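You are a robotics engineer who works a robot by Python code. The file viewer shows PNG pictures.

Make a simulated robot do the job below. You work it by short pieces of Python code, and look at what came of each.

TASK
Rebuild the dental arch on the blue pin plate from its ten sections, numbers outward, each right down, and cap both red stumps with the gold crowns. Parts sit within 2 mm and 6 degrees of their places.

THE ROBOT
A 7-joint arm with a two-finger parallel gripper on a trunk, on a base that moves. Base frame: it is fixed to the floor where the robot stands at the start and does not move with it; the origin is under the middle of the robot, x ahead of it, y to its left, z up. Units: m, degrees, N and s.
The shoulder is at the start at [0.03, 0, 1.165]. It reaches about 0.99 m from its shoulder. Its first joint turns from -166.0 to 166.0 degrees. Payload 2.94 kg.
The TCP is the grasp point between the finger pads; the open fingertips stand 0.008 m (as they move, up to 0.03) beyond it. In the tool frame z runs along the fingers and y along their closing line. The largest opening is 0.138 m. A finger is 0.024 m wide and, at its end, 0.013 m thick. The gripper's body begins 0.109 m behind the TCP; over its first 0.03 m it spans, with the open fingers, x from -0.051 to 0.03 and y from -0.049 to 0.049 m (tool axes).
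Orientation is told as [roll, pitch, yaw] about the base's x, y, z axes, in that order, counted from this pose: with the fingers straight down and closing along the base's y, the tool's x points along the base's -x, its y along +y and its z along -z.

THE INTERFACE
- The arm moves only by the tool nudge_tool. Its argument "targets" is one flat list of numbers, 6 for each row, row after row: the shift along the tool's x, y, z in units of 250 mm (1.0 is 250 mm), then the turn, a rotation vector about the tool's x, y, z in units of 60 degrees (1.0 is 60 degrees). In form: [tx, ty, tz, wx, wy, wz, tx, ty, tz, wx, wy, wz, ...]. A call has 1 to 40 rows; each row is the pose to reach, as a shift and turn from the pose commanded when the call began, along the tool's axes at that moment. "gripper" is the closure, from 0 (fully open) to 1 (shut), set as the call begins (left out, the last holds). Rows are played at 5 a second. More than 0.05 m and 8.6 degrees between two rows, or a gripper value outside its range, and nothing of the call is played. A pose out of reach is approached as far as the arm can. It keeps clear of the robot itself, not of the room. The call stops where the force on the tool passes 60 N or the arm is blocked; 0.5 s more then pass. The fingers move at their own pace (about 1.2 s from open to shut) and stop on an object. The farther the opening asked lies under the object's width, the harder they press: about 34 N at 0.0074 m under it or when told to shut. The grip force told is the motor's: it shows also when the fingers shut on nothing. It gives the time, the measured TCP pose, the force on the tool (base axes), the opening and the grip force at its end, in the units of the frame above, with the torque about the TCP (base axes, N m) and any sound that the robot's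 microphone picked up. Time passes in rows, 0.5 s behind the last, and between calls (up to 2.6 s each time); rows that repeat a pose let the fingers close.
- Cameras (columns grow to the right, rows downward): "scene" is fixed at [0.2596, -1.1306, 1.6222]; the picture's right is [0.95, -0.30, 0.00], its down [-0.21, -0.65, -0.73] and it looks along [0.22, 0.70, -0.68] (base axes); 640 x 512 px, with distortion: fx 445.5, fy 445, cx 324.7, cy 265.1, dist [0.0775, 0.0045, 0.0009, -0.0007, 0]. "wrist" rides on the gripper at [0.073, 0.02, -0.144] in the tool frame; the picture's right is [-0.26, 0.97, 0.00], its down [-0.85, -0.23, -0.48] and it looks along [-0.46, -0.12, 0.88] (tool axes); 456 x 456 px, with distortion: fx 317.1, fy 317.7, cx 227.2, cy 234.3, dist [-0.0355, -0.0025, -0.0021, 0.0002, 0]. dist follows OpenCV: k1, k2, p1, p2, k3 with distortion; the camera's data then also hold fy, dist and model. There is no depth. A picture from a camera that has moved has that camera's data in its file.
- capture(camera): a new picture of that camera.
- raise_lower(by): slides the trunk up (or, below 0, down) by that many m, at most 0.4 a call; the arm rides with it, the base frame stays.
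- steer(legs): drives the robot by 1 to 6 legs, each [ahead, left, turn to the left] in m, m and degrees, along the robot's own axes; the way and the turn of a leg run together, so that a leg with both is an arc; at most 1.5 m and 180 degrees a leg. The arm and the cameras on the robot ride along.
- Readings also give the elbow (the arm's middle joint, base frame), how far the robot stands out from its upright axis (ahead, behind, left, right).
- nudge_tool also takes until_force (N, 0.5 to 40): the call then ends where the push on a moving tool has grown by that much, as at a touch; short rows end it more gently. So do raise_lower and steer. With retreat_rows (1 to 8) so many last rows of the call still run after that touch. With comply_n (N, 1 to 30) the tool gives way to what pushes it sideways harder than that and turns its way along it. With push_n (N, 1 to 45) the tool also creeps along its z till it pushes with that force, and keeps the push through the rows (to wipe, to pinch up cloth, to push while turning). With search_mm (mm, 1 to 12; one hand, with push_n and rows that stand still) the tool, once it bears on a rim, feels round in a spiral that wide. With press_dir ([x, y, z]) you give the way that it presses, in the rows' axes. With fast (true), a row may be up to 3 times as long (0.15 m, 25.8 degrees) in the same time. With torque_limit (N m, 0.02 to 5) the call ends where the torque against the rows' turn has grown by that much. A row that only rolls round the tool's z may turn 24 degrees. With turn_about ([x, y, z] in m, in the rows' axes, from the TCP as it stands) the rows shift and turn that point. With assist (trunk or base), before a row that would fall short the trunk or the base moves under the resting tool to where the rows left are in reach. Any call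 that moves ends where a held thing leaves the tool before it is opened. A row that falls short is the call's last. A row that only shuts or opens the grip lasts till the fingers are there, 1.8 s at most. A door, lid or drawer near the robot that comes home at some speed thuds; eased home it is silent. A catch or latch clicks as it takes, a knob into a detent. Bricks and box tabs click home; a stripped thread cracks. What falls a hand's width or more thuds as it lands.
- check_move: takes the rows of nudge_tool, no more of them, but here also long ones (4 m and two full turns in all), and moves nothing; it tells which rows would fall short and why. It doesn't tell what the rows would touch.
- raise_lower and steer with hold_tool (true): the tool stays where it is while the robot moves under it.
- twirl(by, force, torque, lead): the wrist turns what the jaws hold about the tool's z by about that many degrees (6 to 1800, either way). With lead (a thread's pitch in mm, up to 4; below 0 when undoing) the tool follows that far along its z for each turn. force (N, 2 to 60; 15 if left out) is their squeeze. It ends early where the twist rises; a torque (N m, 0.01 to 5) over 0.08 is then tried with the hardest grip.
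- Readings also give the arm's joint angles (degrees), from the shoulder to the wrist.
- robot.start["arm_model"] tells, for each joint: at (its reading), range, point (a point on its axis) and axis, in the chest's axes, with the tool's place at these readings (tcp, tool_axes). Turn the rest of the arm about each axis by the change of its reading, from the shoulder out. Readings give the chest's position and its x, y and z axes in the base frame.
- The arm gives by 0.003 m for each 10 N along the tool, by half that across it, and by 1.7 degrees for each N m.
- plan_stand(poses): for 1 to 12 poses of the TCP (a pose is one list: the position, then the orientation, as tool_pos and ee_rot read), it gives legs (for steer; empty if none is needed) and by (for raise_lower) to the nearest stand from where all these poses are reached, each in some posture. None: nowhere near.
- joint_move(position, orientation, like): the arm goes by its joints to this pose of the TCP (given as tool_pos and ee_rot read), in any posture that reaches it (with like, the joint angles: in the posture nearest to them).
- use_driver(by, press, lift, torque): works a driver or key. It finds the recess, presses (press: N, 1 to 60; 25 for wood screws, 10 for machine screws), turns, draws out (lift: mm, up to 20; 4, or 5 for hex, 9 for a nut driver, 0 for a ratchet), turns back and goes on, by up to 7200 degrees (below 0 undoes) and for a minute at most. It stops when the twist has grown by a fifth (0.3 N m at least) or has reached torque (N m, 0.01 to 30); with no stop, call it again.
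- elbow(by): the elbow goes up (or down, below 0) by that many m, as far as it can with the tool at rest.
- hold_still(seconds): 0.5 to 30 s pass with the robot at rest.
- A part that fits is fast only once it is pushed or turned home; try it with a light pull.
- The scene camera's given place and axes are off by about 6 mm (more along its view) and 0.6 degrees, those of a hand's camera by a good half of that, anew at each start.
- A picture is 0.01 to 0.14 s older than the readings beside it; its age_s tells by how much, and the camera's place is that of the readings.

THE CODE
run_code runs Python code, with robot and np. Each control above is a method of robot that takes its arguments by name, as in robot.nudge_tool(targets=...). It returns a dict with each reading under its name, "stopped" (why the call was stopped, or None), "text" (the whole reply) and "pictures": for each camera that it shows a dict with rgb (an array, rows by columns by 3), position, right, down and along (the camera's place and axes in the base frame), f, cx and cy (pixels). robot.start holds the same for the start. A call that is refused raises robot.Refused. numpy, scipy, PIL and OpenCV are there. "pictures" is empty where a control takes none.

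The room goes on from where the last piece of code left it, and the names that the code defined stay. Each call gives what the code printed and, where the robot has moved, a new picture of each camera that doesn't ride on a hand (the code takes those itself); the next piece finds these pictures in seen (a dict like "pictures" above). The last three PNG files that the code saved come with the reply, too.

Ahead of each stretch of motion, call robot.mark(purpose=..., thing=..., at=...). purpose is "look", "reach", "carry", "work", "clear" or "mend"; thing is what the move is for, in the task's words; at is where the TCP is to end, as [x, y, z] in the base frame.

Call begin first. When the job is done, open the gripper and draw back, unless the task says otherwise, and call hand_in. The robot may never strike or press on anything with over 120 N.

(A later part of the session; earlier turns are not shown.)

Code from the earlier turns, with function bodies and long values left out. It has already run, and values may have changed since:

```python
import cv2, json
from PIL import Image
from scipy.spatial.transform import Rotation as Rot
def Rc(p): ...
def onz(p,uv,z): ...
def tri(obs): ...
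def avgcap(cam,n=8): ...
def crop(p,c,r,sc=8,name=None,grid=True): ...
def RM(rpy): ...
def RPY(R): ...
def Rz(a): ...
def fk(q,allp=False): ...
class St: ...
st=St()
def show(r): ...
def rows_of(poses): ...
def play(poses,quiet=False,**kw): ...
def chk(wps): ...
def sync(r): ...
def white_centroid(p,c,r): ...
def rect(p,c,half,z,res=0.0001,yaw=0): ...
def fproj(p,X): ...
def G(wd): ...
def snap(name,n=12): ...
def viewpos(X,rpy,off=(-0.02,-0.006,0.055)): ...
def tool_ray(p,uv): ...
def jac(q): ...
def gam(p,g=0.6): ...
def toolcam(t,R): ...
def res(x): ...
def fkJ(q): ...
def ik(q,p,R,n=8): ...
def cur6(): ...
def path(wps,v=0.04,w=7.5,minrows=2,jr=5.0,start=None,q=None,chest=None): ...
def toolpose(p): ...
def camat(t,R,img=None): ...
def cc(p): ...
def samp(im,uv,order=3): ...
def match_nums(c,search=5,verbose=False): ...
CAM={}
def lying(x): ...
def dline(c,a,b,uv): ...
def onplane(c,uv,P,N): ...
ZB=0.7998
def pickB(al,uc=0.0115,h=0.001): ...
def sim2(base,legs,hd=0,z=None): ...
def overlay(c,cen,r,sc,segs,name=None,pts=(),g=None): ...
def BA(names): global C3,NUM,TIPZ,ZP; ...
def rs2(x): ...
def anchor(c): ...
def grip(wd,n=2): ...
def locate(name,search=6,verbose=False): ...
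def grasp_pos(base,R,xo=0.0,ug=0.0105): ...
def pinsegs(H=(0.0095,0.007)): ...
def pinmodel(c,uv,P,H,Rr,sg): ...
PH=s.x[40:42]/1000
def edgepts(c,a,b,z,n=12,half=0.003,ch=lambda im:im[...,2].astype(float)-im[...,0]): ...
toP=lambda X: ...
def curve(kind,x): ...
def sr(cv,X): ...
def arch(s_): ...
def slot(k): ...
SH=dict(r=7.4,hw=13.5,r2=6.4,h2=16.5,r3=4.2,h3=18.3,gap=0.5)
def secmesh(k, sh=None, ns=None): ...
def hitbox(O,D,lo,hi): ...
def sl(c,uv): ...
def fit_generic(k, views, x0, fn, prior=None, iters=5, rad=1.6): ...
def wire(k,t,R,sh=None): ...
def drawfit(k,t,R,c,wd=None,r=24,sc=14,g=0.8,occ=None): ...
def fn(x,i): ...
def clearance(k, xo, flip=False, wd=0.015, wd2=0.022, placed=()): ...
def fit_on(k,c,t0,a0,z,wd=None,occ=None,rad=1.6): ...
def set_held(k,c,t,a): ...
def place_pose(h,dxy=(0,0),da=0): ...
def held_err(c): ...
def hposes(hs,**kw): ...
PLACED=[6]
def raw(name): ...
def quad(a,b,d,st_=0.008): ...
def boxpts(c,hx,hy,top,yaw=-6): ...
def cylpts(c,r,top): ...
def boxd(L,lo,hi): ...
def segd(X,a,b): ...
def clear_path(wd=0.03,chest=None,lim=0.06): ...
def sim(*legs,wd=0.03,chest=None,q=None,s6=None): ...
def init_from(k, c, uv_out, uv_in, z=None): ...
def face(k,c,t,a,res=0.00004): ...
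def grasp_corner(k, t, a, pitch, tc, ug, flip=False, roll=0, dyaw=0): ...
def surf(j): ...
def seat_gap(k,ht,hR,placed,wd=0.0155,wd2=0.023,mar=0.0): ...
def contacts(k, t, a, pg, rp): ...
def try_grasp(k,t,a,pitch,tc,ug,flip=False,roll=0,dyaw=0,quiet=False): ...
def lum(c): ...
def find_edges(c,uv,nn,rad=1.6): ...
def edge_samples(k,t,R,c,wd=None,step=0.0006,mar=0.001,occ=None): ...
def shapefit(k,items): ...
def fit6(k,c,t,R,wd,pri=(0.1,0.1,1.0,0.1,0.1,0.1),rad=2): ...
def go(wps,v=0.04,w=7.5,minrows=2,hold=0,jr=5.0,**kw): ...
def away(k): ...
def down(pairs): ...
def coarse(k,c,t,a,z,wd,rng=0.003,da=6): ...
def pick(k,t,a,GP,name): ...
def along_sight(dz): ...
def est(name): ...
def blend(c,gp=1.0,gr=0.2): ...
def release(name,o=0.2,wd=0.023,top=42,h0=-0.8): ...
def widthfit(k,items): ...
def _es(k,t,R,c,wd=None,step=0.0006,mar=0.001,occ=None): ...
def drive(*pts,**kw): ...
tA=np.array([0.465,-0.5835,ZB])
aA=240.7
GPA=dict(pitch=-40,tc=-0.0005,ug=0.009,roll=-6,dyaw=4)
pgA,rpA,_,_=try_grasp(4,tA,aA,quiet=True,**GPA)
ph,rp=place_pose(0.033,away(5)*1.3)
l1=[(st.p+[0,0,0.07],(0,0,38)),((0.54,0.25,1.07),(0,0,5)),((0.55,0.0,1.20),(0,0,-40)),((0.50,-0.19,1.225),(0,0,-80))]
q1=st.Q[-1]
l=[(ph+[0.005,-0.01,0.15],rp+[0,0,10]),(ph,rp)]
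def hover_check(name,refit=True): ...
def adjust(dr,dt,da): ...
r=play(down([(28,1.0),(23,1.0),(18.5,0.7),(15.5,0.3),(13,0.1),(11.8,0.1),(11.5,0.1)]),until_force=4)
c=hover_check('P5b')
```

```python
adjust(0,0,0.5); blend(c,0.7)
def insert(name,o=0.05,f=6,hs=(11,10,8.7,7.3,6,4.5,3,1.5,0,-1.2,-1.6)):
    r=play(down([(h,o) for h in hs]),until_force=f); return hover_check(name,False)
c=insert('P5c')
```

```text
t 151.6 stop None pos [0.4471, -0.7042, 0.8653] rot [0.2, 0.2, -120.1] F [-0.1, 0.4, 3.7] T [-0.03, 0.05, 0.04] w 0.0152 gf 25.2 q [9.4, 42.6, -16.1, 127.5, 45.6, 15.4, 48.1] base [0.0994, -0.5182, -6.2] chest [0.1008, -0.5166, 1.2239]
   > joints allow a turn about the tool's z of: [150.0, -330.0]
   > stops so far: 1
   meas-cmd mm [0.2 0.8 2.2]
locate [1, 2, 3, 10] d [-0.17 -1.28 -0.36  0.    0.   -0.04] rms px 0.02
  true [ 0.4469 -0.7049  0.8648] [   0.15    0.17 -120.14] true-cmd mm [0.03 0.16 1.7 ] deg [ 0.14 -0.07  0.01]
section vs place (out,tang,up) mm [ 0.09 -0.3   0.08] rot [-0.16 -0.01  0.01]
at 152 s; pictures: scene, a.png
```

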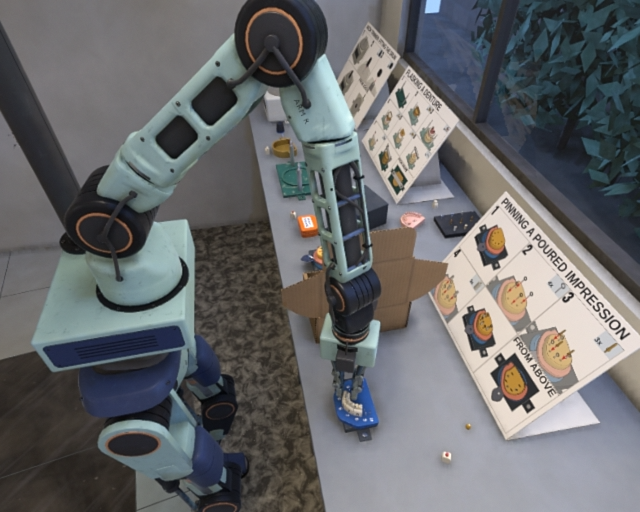

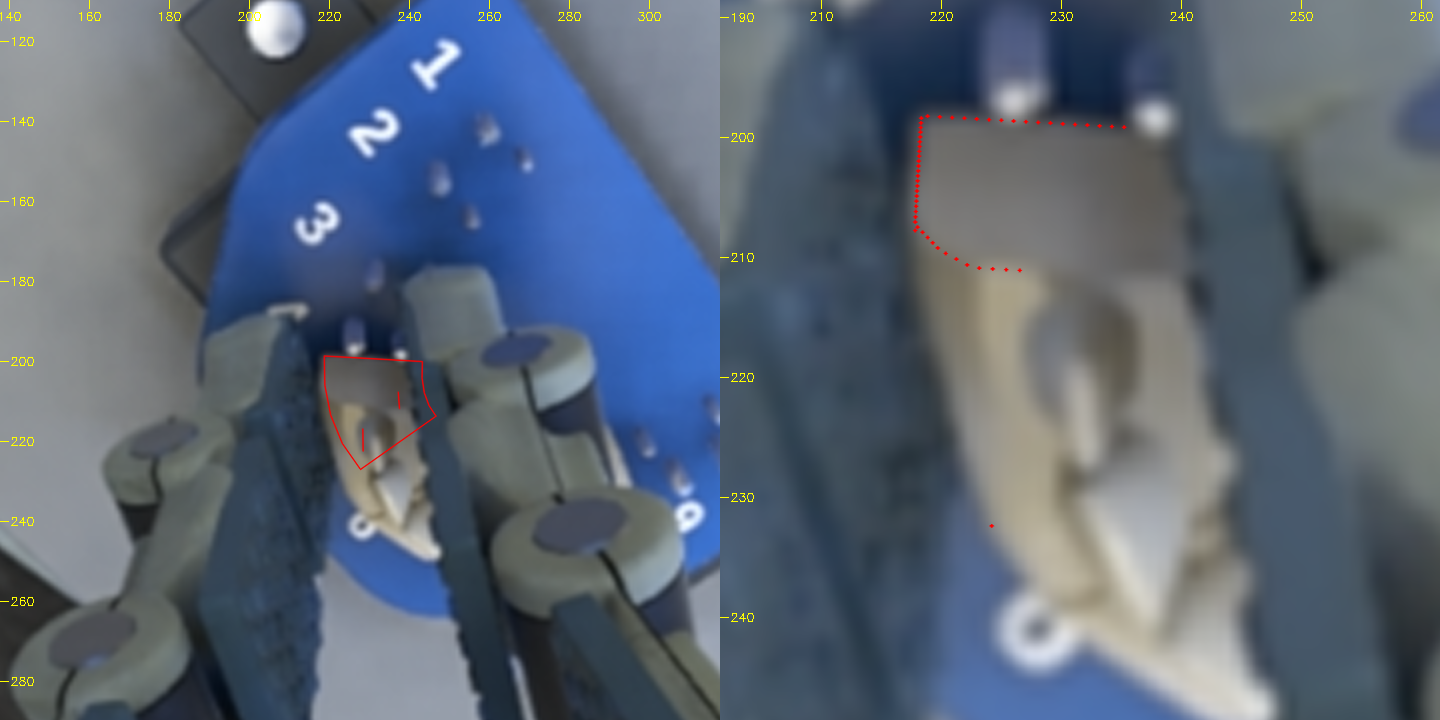

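```python
c=release('P5d',o=0.05,wd=0.022)
pgA,rpA,_,_=try_grasp(4,tA,aA,**GPA)
pre=pgA-0.045*RM(rpA)[:,2]+[0,-0.008,0.012]
l=[((0.455,-0.735,0.96),(0,0,-85)),((0.49,-0.73,0.97),(0,-8,40)),(pre+[0.005,-0.035,0.04],rpA+[2,8,-30]),(pre,rpA)]
sim(l,[(pgA,rpA)],wd=0.022); chk(l)
```

```text
t 153.7 stop None pos [0.4478, -0.7045, 0.9061] rot [0.2, 0.2, -120.1] F [-0.4, 0.2, -0.3] T [-0.02, 0.03, -0.03] w 0.0221 gf 0.1 q [3.2, 36.8, -23.4, 128.9, 41.1, 21.4, 52.8] base [0.0995, -0.5182, -6.2] chest [0.1014, -0.5177, 1.2244]
   > joints allow a turn about the tool's z of: [140.0, -320.0]
   > stops so far: 1
   meas-cmd mm [ 0.9  0.5 -0.6]
locate [1, 2, 3, 4, 5, 10] d [-0.7   0.36  0.74 -0.02 -0.01 -0.06] rms px 0.03
  true [ 0.4476 -0.7049  0.9063] [   0.23    0.12 -120.16] true-cmd mm [ 0.69  0.14 -0.42] deg [ 0.06 -0.11 -0.01]
(-40, -0.0005, 0.009, -6, 4) width 15.5  t-1.6..0.9 u8.5..9.9 t-3.0..2.8 u12.3..14.0 stands high by {6: -3.8, 5: -1.3}
40 rows q [  41.   69.   39.   87.  -25.   75. -153.] margin [105.  49. 108.  18. 123.  40.  19.] elbow [ 0.38 -0.76  1.33] err 0.0
   clear: {'lid': (0.026, 'finger', 149), 'box': (0.027, 'tip', 149)}
6 rows q [  40.   73.   37.   92.  -27.   68. -151.] margin [123.  45. 108.  55. 137.  40.  19.] elbow [ 0.39 -0.76  1.31] err 0.0
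   clear: {'lid': (0.009, 'finger', 136), 'box': (0.005, 'tip', 144)}
40 rows
would fall short: row 26, 27, 28, 29 (row 26: joint 7 at its end (1 is at the shoulder); short by 0.0 m and 27.0 degrees; another posture of the arm reaches the last pose; with assist the robot looks for a place from which the rows are in reach)
at 154 s; pictures: scene, a.png
```

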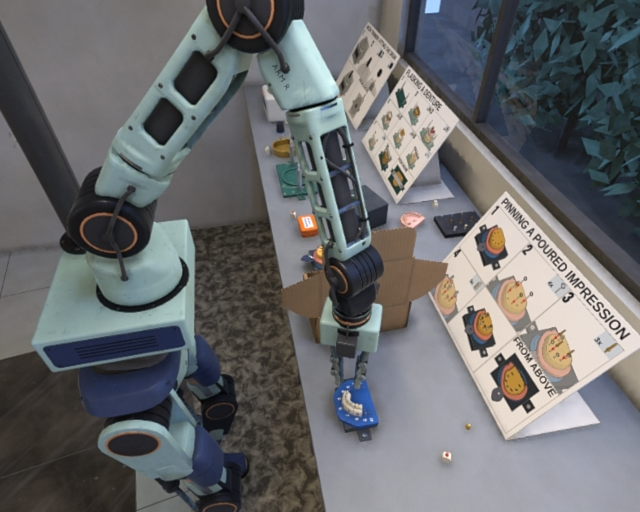

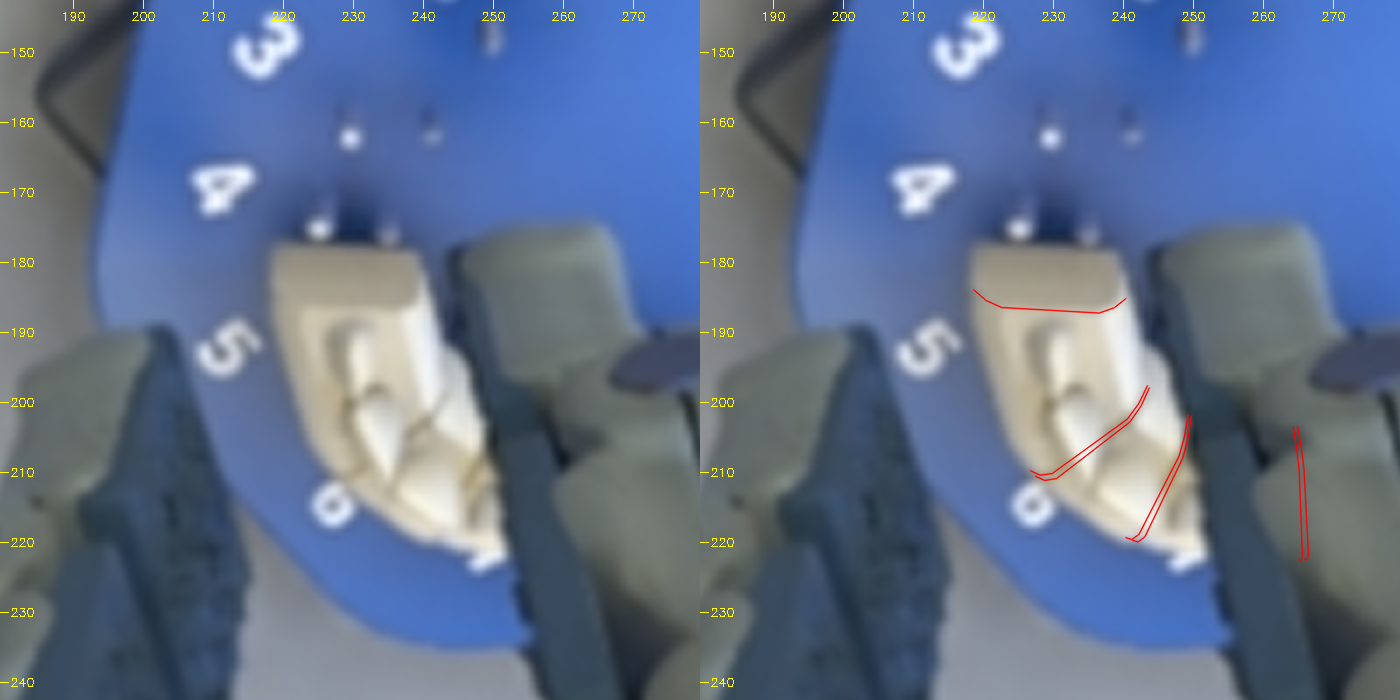

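```python
def rows_of(poses):
    out=[];prev=np.zeros(3)
    for p,R in poses:
        v=Rot.from_matrix(st.R.T@R).as_rotvec(); n=np.linalg.norm(v)
        if n>1e-6:
            v2=v*(n-2*np.pi)/n
            if np.linalg.norm(v2-prev)<np.linalg.norm(v-prev): v=v2
        prev=v; out+=list(st.R.T@(np.array(p)-st.p)/0.25)+list(np.degrees(v)/60)
    return [float(x) for x in out]
chk(l); P,_=path(l); rw=np.array(rows_of(P)).reshape(-1,6); print((np.linalg.norm(np.diff(rw[:,3:],axis=0),axis=1)*60).round(1))
```

```text
40 rows
every row is in reach
[ 5.9  7.4  7.4  7.4  7.4  7.4  7.4  7.4  7.4  7.4  7.4  7.4  7.4  7.4  7.4  7.4  7.4  7.4  7.4  7.4  7.5  7.5  7.5  7.6  7.8  7.9  8.1  8.4  8.7  9.   9.4
  9.9 10.3 10.9 11.7 12.7 11.8  7.2  2.9]
at 154 s; pictures: scene
```

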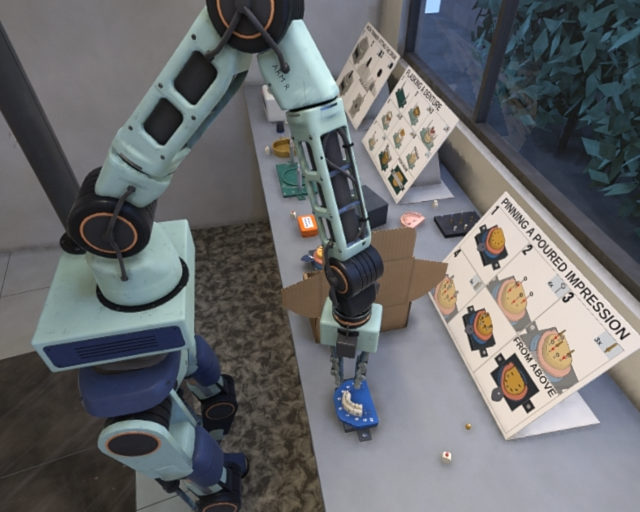

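```python
l=[((0.455,-0.735,0.96),(0,0,-85)),((0.49,-0.73,0.97),(0,-6,30)),(pre+[0.0,-0.04,0.05],(-3,-22,108))]
robot.mark(purpose='reach',thing='arch section 4',at=pgA.tolist())
try: go(l,w=7.2)
except robot.Refused as e: print(e); go(l,w=6.5)
V=snap('A1',16); c=locate('A1'); crop(V,(228,228),228,3,'w.png')
t,a=coarse(4,c,tA,aA,ZB,0.022); Image.fromarray(drawfit(4,t,Rz(a),c,0.022)).save('a.png')
```

```text
t 161.2 stop None pos [0.4956, -0.653, 0.9345] rot [-3.0, -21.9, 108.1] F [-0.9, 0.4, -0.2] T [-0.02, 0.04, 0.03] w 0.0221 gf 0.2 q [54.4, 46.2, 36.1, 112.6, -12.6, 43.3, -127.5] base [0.0995, -0.5182, -6.2] chest [0.1015, -0.5173, 1.2253]
   > joints allow a turn about the tool's z of: [360.0, -90.0]
   > stops so far: 1
   meas-cmd mm [-0.1  1.2  0.1]
locate [1, 2, 3, 4] d [-1.07 -0.64 -0.15  0.    0.   -0.05] rms px 0.04
  true [ 0.4952 -0.6541  0.9346] [ -2.94 -21.89 108.02] true-cmd mm [-0.46  0.06  0.21] deg [-0.12  0.02  0.04]
fit [ 464.93 -583.75  241.6 ] rms 0.16 n 33 sd [0.08 0.19 0.93]
at 161 s; pictures: scene, w.png, a.png
```

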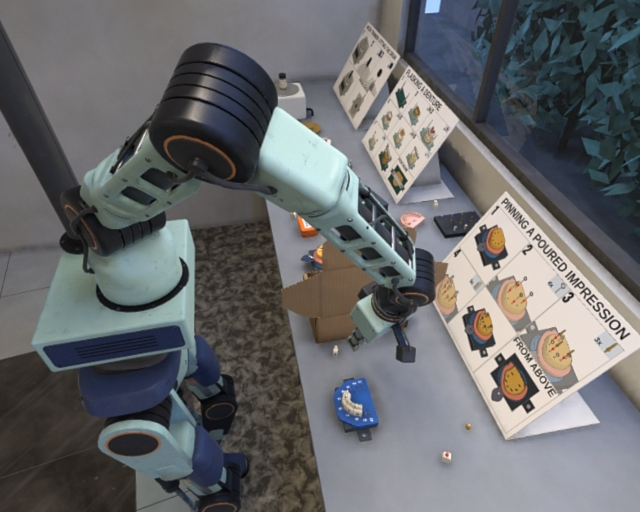

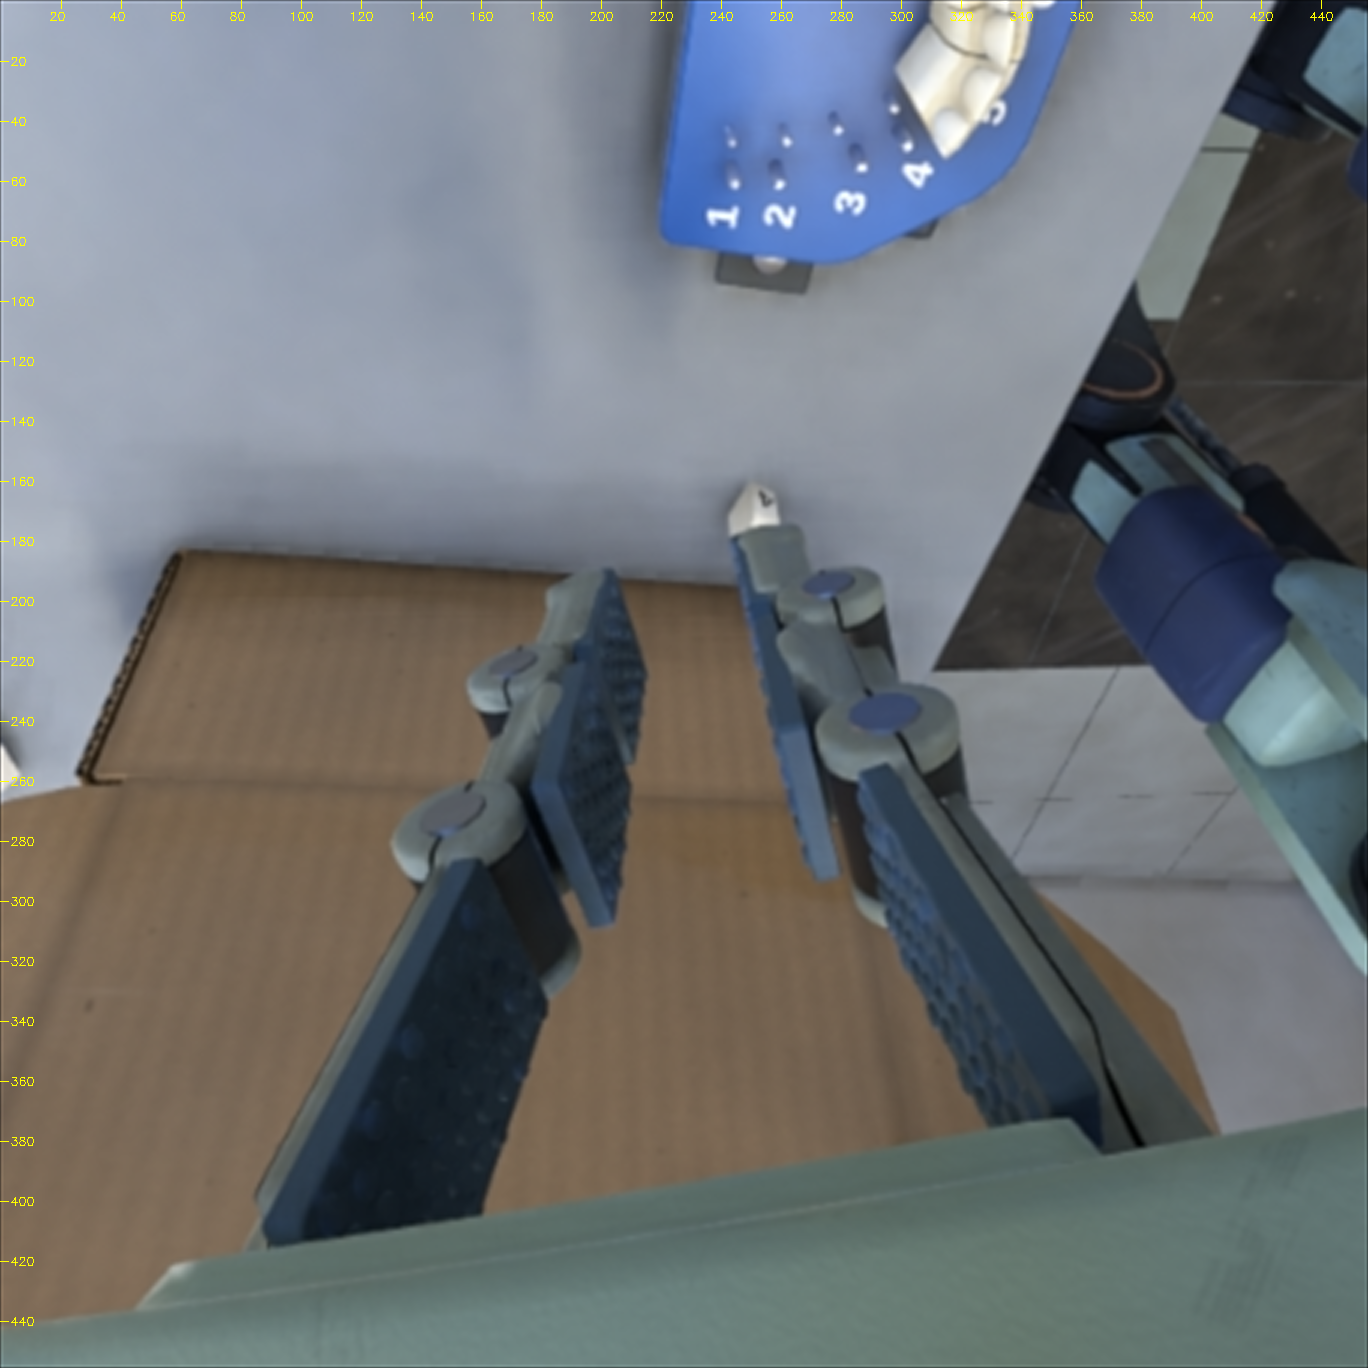

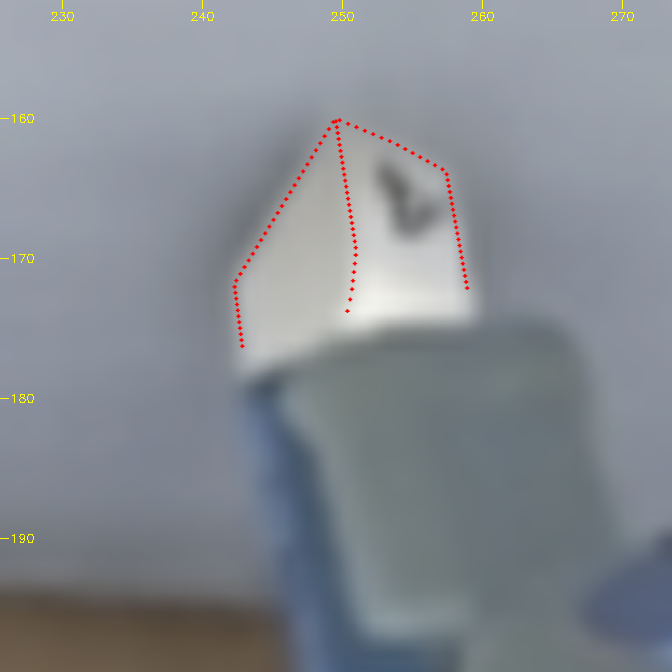

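```python
print(onz(c,(62,182.3),ZB),onz(c,(240,194.7),ZB),tri([(c,(392,336.5)),(CAM['W2'],(436,49.5))]))
blend(c,0.6); tA,aA=t,a
GPA=dict(pitch=-41,tc=-0.0007,ug=0.009,roll=-6,dyaw=3.7)
pgA,rpA,_,_=try_grasp(4,tA,aA,**GPA); pre=pgA-0.03*RM(rpA)[:,2]
l=[(pre+[0.01,-0.025,0.025],rpA+[1,7,-15]),(pre,rpA)]; sim(l,[(pgA,rpA)],wd=0.022); chk(l+[(pgA,rpA)])
r=go(l,jr=4,w=5)
V=snap('A2',16); c=locate('A2'); crop(V,(228,228),228,3,'w.png')
t,a=coarse(4,c,tA,aA,ZB,0.022); Image.fromarray(drawfit(4,t,Rz(a),c,0.022)).save('a.png')
```

```text
[ 0.6441 -0.5649  0.7998] [ 0.4708 -0.5486  0.7998] (array([ 0.3634, -0.541 ,  0.9517]), [array([-0.6,  0.5]), array([-0.4, -0.3])])
(-41, -0.0007, 0.009, -6, 3.7) width 15.5  t-1.8..0.7 u8.5..9.9 t-3.0..2.8 u12.8..14.0 stands high by {6: -3.3, 5: -1.0}
11 rows q [  39.   72.   37.   87.  -25.   73. -153.] margin [109.  46. 110.  34. 139.  42.  19.] elbow [ 0.39 -0.75  1.31] err 0.0
   clear: {'lid': (0.015, 'finger', 149), 'box': (0.015, 'tip', 149)}
4 rows q [  39.   73.   36.   90.  -26.   69. -152.] margin [125.  45. 110.  57. 138.  42.  19.] elbow [ 0.4  -0.75  1.3 ] err 0.0
   clear: {'lid': (0.01, 'finger', 149), 'box': (0.005, 'tip', 140)}
13 rows
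every row is in reach
t 164.3 stop None pos [0.4883, -0.6007, 0.8595] rot [-5.9, -41.0, 155.2] F [0.3, 0.2, -0.5] T [-0.03, 0.0, -0.03] w 0.0221 gf 0.0 q [38.6, 71.7, 37.0, 87.1, -25.2, 73.4, -152.9] base [0.0995, -0.5182, -6.2] chest [0.1017, -0.5173, 1.2252]
   > joints allow a turn about the tool's z of: [360.0, -40.0]
   > stops so far: 1
   meas-cmd mm [-0.2  0.3 -1. ]
locate [1, 2, 3] d [-1.4  -1.16  0.63 -0.02  0.02 -0.06] rms px 0.06
  true [ 0.4878 -0.6016  0.8605] [ -5.84 -41.01 155.15] true-cmd mm [-0.65 -0.67  0.08] deg [-0.1   0.06 -0.05]
fit [ 464.69 -584.2   239.92] rms 0.24 n 88 sd [0.08 0.07 0.79]
at 164 s; pictures: scene, w.png, a.png
```

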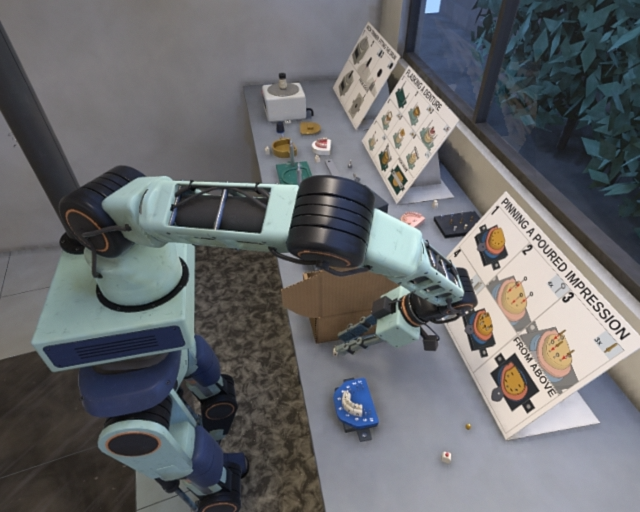

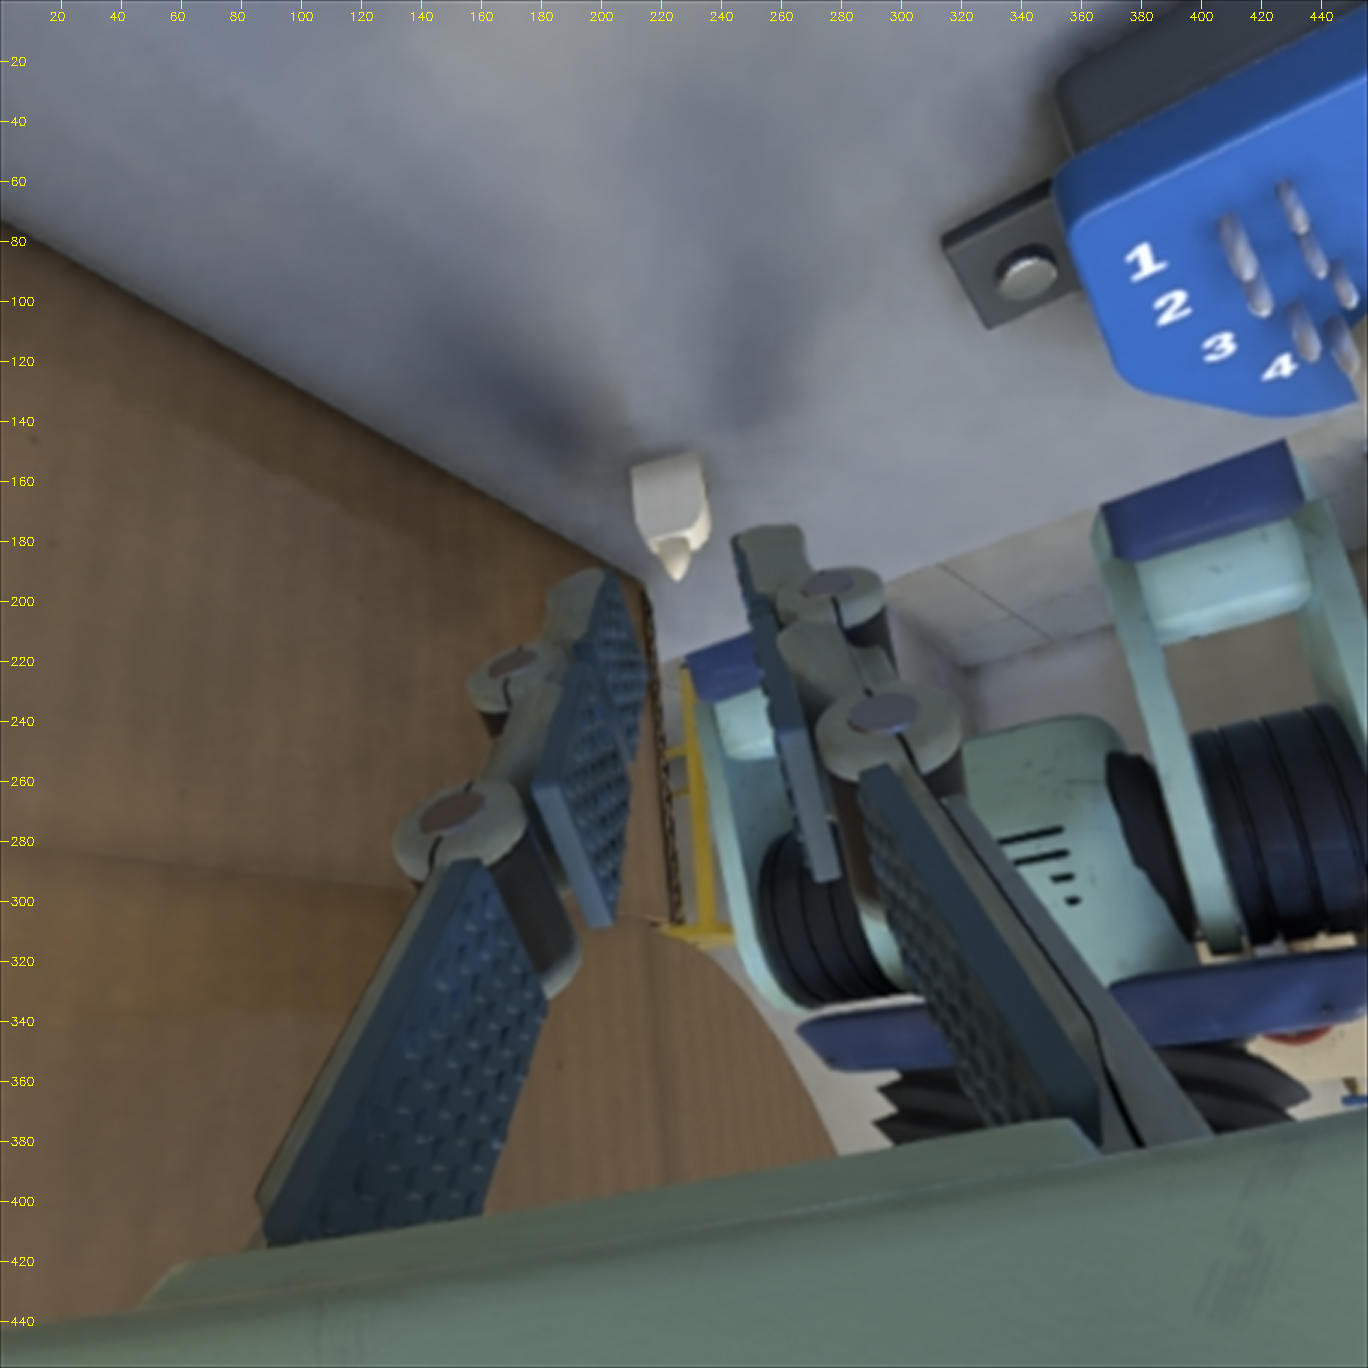

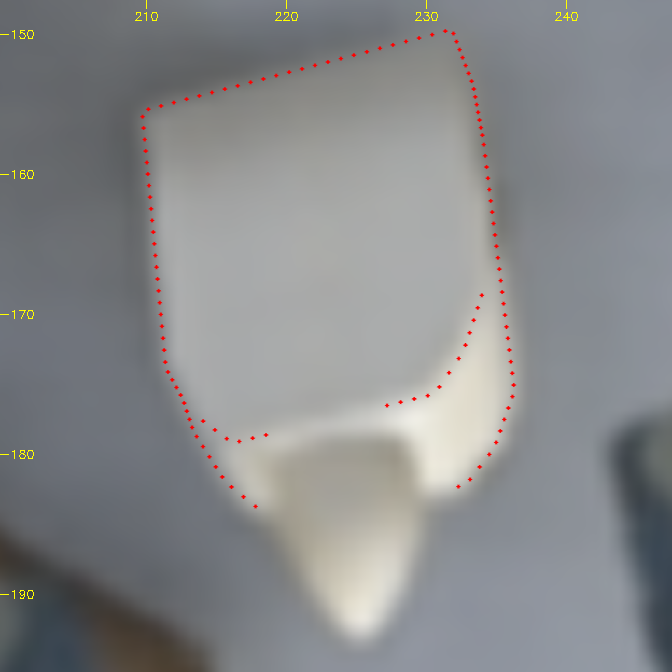

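```python
blend(c,0.6); tA=(t+tA)/2; aA=240.7
pgA,rpA,ht,hR=try_grasp(4,tA,aA,**GPA)
r=go([(pgA,rpA)],v=0.007,until_force=5); assert not r['stopped']
grip(0.008); snap('A3',16); c=locate('A3'); wd=st.r['gripper_width']
fn=lambda x,i:(tA+x[:3]/1000,Rz(aA)@cv2.Rodrigues(np.radians(x[3:]))[0],SH)
x,e,n,sd=fit_generic(4,[(c,wd,None)],np.full(6,0.01),fn,lambda x:x*[0.8,0.8,1.3,0.3,0.3,0.2],rad=2.5); print(x.round(2),e,n,sd.round(2))
t3,R3,_=fn(x,0); Image.fromarray(drawfit(4,t3,R3,c,wd,28,14)).save('a.png')
print(c['R'].T@(t3-c['t']),ht)
```

```text
(-41, -0.0007, 0.009, -6, 3.7) width 15.5  t-1.8..0.7 u8.5..9.9 t-3.0..2.8 u12.8..14.0 stands high by {6: -3.3, 5: -1.0}
t 166.1 stop None pos [0.4724, -0.5896, 0.8379] rot [-5.8, -41.0, 154.3] F [0.9, 0.1, 0.1] T [0.02, -0.04, -0.04] w 0.0221 gf 0.1 q [38.9, 73.1, 36.0, 90.0, -25.8, 69.1, -151.7] base [0.0995, -0.5182, -6.2] chest [0.1015, -0.5175, 1.2252]
   > joints allow a turn about the tool's z of: [360.0, -40.0]
   > stops so far: 1
   meas-cmd mm [ 0.6  0.7 -0. ]
t 167.3 stop None pos [0.4725, -0.5896, 0.8379] rot [-5.8, -41.0, 154.3] F [-0.5, 0.2, -0.2] T [0.0, 0.0, 0.02] w 0.0154 gf 33.8 q [38.9, 73.1, 36.0, 90.0, -25.8, 69.1, -151.7] base [0.0995, -0.5182, -6.2] chest [0.1015, -0.5174, 1.2252]
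   > mean force: [0.05, -0.02, -0.05]
   > joints allow a turn about the tool's z of: [360.0, -40.0]
   > stops so far: 1
   meas-cmd mm [ 0.7  0.7 -0. ]
locate [1, 2] d [ 0.03 -0.9   0.2  -0.01  0.01 -0.23] rms px 0.05
  true [ 0.4727 -0.5906  0.8381] [ -5.76 -41.04 153.96] true-cmd mm [ 0.88 -0.33  0.13] deg [-0.15  0.12 -0.28]
[ 0.92 -0.71  0.57  0.23 -0.19 -0.72] 0.2641613639426988 74.52292899868202 [0.55 0.45 0.47 0.74 0.5  0.78]
[0.0181 0.0012 0.0343] [0.0182 0.001  0.0348]
at 167 s; pictures: scene, a.png
```

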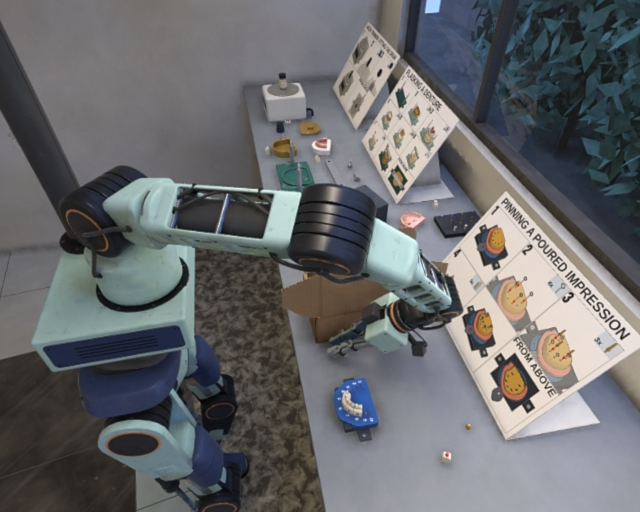

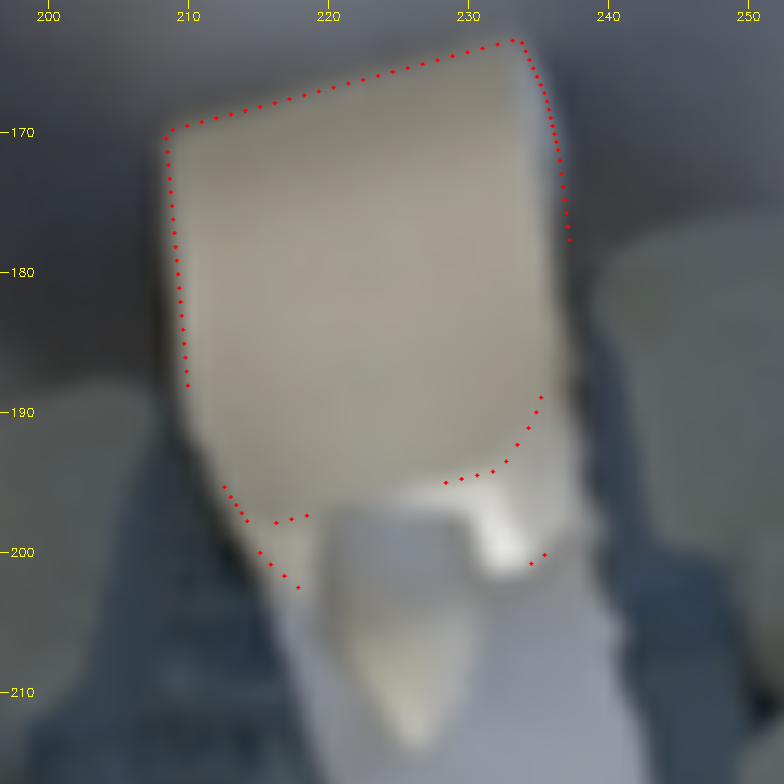

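```python
t4,a4=fit_on(4,c,tA,aA,ZB,wd)
set_held(4,c,t4,240.3); along_sight(-0.0006); print(st.ht)
st.pyaw=35; ph,rp=place_pose(0.033,away(4)*1.3); r0=cur6()[3:]; print(rp)
l=[(st.p-0.02*st.R[:,2]+[0,-0.004,0.015],r0),((0.50,-0.64,0.925),(-5,-32,125)),((0.47,-0.70,0.95),(-5,-32,75)),(ph+[0,0,0.035],rp+[0,2,6]),(ph,rp)]
sim(l,[place_pose(0)],wd=0.016); chk(l)
robot.mark(purpose='carry',thing='arch section 4',at=place_pose(0)[0].tolist())
go(l); c=hover_check('P4')
```

```text
fit [ 465.02 -583.99  240.68] rms 0.34 n 63 sd [0.07 0.08 1.09]
[0.0179 0.001  0.0348]
[ -5.76   -41.0407  37.0864]
24 rows q [  99.   61.   45.  135.   19.    5. -129.] margin [ 65.  45. 101.  12. 138.  42.  19.] elbow [ 0.07 -0.84  1.38] err 0.0
   clear: {'lid': (0.01, 'finger', 4), 'box': (0.007, 'finger', 0)}
5 rows q [  98.   67.   42.  132.   17.    2. -131.] margin [ 65.  51. 102.  12. 145. 110.  41.] elbow [ 0.07 -0.86  1.34] err 0.0
   clear: {}
24 rows
every row is in reach
t 172.4 stop None pos [0.4428, -0.7061, 0.8968] rot [-5.5, -41.0, 37.1] F [-0.2, -0.2, -0.2] T [0.04, -0.01, 0.0] w 0.0154 gf 33.7 q [98.4, 61.5, 45.2, 134.8, 17.0, 4.5, -126.9] base [0.0995, -0.5182, -6.2] chest [0.1014, -0.5175, 1.2253]
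   > joints allow a turn about the tool's z of: [360.0, -140.0]
   > stops so far: 1
   meas-cmd mm [ 0.6  1.  -0.3]
locate [1, 2, 3, 4, 5, 6, 7, 8, 9, 10] d [-0.44 -0.51  0.78  0.03  0.07 -0.02] rms px 0.04
  true [ 0.4426 -0.7063  0.8971] [ -5.4  -40.96  37.01] true-cmd mm [ 0.49  0.79 -0.  ] deg [0.17 0.22 0.16]
section vs place (out,tang,up) mm [ 0.75 -2.07 32.97] rot [ 0.09 -0.26  0.16]
in-hand refit [0.06 0.06 0.72] 0.29 73 [0.05 0.09 0.77]
at 172 s; pictures: scene, a.png
```

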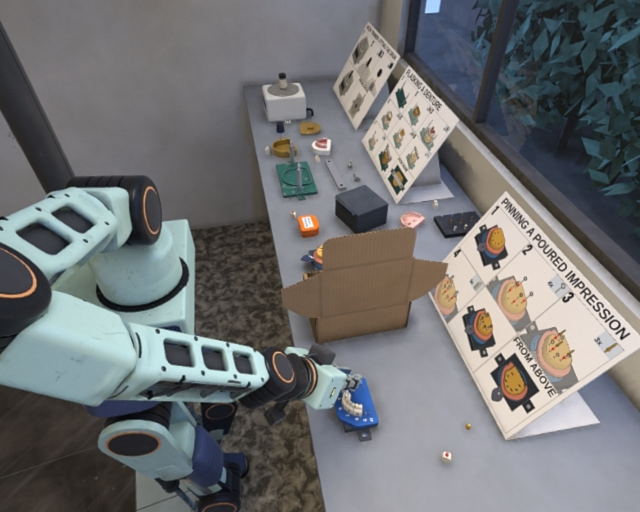

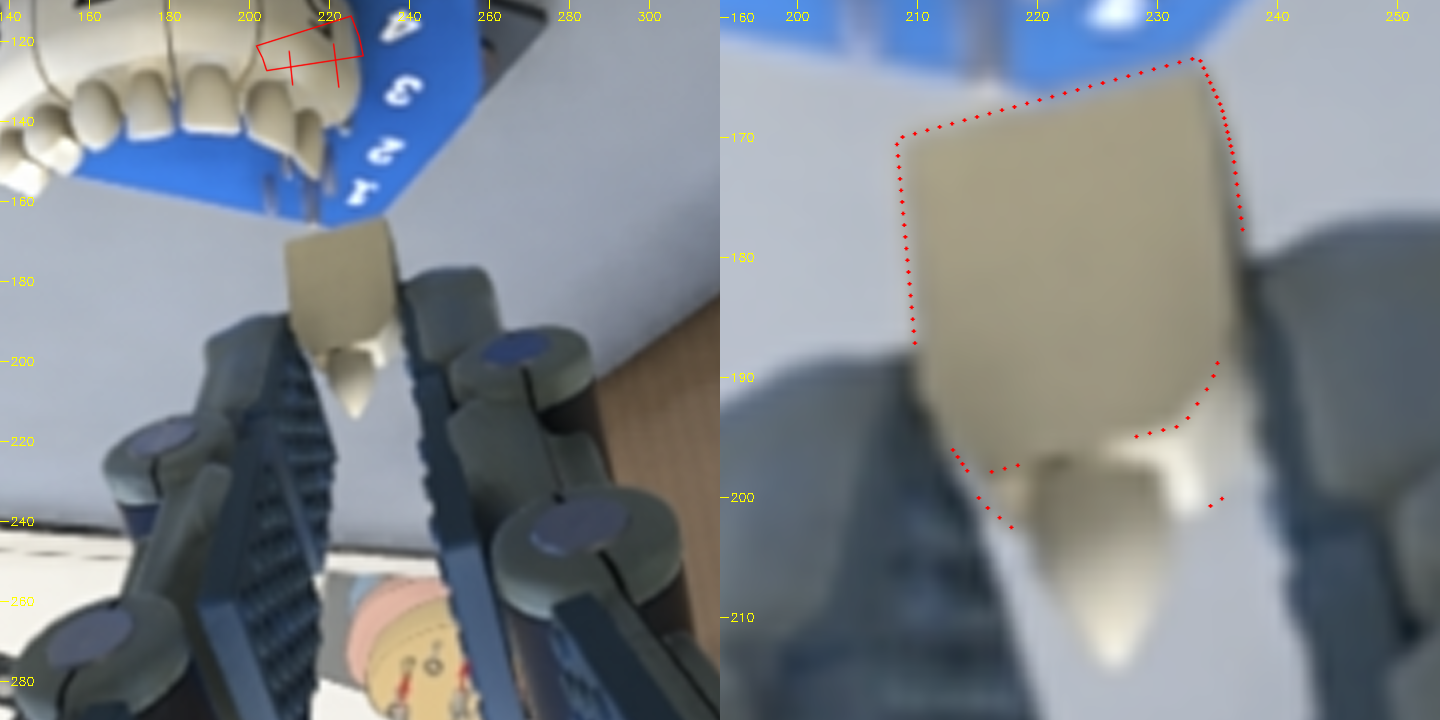

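```python
along_sight(0.0003); adjust(0,0,0.3); blend(c,0.6)
r=play(down([(28,1.4),(23,1.3),(18.5,0.9),(15.5,0.3),(13,0.0),(11.8,0.0),(11.5,0.0)]),until_force=4)
c=hover_check('P4b',False); crop(c,(228,228),228,3,'w.png');
```

```text
t 174.1 stop None pos [0.4408, -0.7076, 0.8746] rot [-6.0, -41.3, 37.0] F [-0.5, -0.4, -0.2] T [-0.01, 0.03, 0.04] w 0.0154 gf 33.5 q [98.6, 65.8, 43.6, 133.5, 15.0, 2.3, -128.2] base [0.0994, -0.5182, -6.2] chest [0.1015, -0.5174, 1.2252]
   > joints allow a turn about the tool's z of: [360.0, -140.0]
   > stops so far: 1
   meas-cmd mm [-0.1  0.4 -1.2]
locate [3, 4, 5, 6, 7, 8, 9, 10] d [-0.4   0.1   0.24 -0.04  0.01 -0.04] rms px 0.05
  true [ 0.441  -0.7077  0.8754] [ -6.05 -41.25  36.93] true-cmd mm [ 0.04  0.32 -0.4 ] deg [-0.05 -0.3  -0.04]
section vs place (out,tang,up) mm [ 0.1  -0.36 11.14] rot [-0.22  0.2  -0.04]
at 174 s; pictures: scene, a.png, w.png
```

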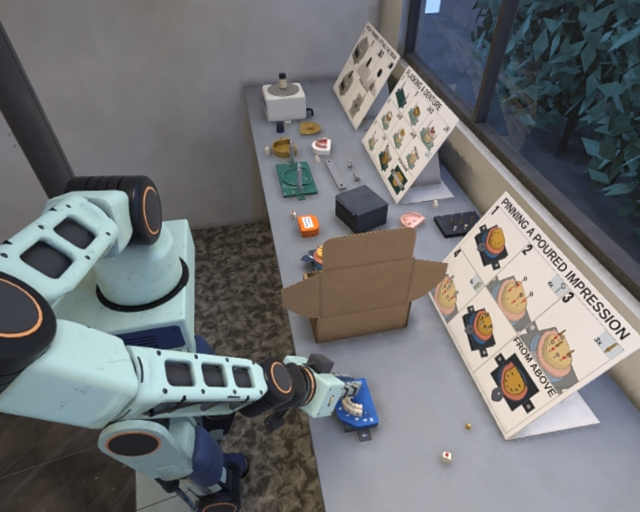

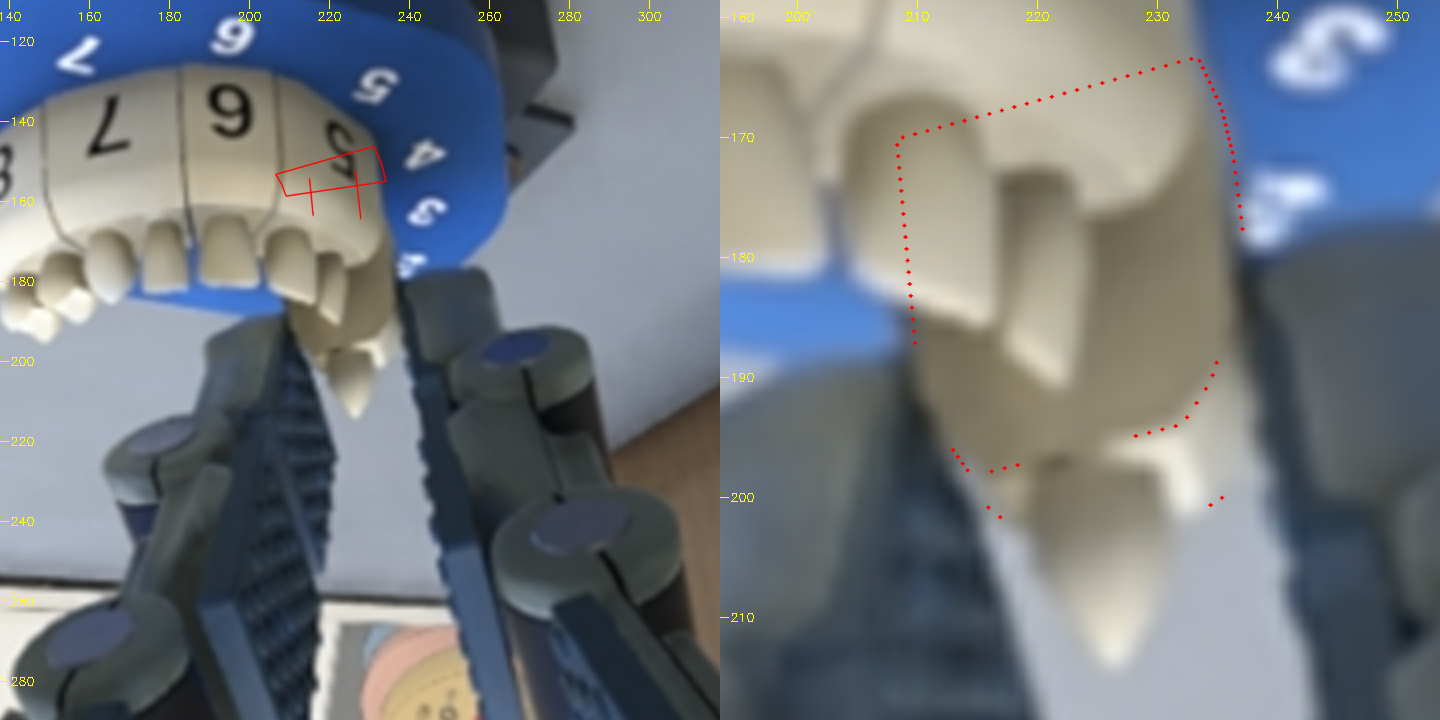

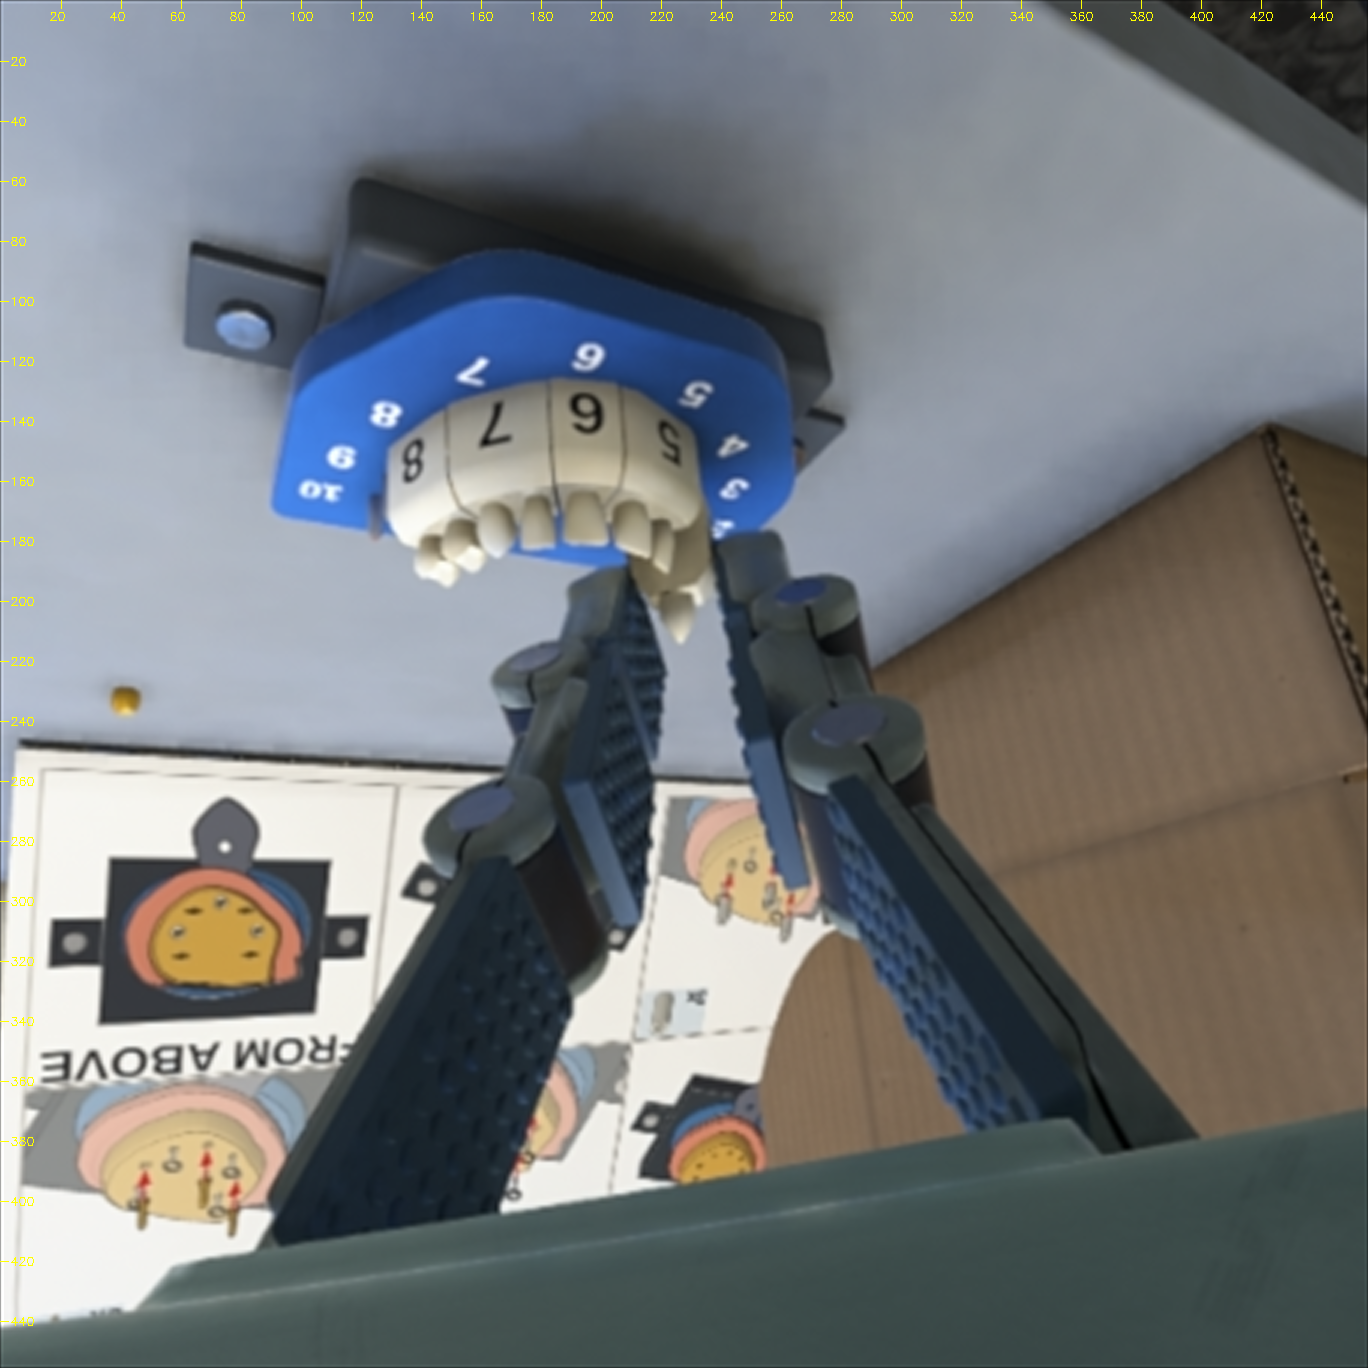

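```python
blend(c,0.7); c=insert('P4c',o=0.0,f=5,hs=(10.5,9.6,8.5,7.3,6,4.5,3,1.5,0,-1.2,-1.6))
```

```text
t 176.9 stop stopped in row 11: the force on the tool changed by as much as was asked; the commanded pose now lies on the row's line, as far along as the tool got pos [0.4407, -0.7084, 0.8652] rot [-5.9, -41.0, 36.9] F [-0.1, 0.0, -0.3] T [-0.06, -0.02, 0.03] w 0.0154 gf 33.5 q [98.1, 67.2, 42.7, 132.7, 14.2, 1.8, -128.4] base [0.0995, -0.5182, -6.2] chest [0.1015, -0.5174, 1.2252]
   > joints allow a turn about the tool's z of: [360.0, -140.0]
   > stops so far: 1
   > stopped in row 11: the force on the tool changed by as much as was asked; the commanded pose now lies on the row's line, as far along as the tool got
   meas-cmd mm [0. 0. 0.]
locate [4, 5, 6, 7, 8, 9, 10] d [-0.7  -0.04 -0.37  0.01 -0.   -0.04] rms px 0.03
  true [ 0.4408 -0.708   0.8652] [ -5.85 -41.05  36.83] true-cmd mm [ 0.09  0.36 -0.02] deg [ 0.06 -0.01 -0.04]
section vs place (out,tang,up) mm [0.02 0.1  0.91] rot [-0.01  0.07 -0.02]
at 177 s; pictures: scene, a.png
```

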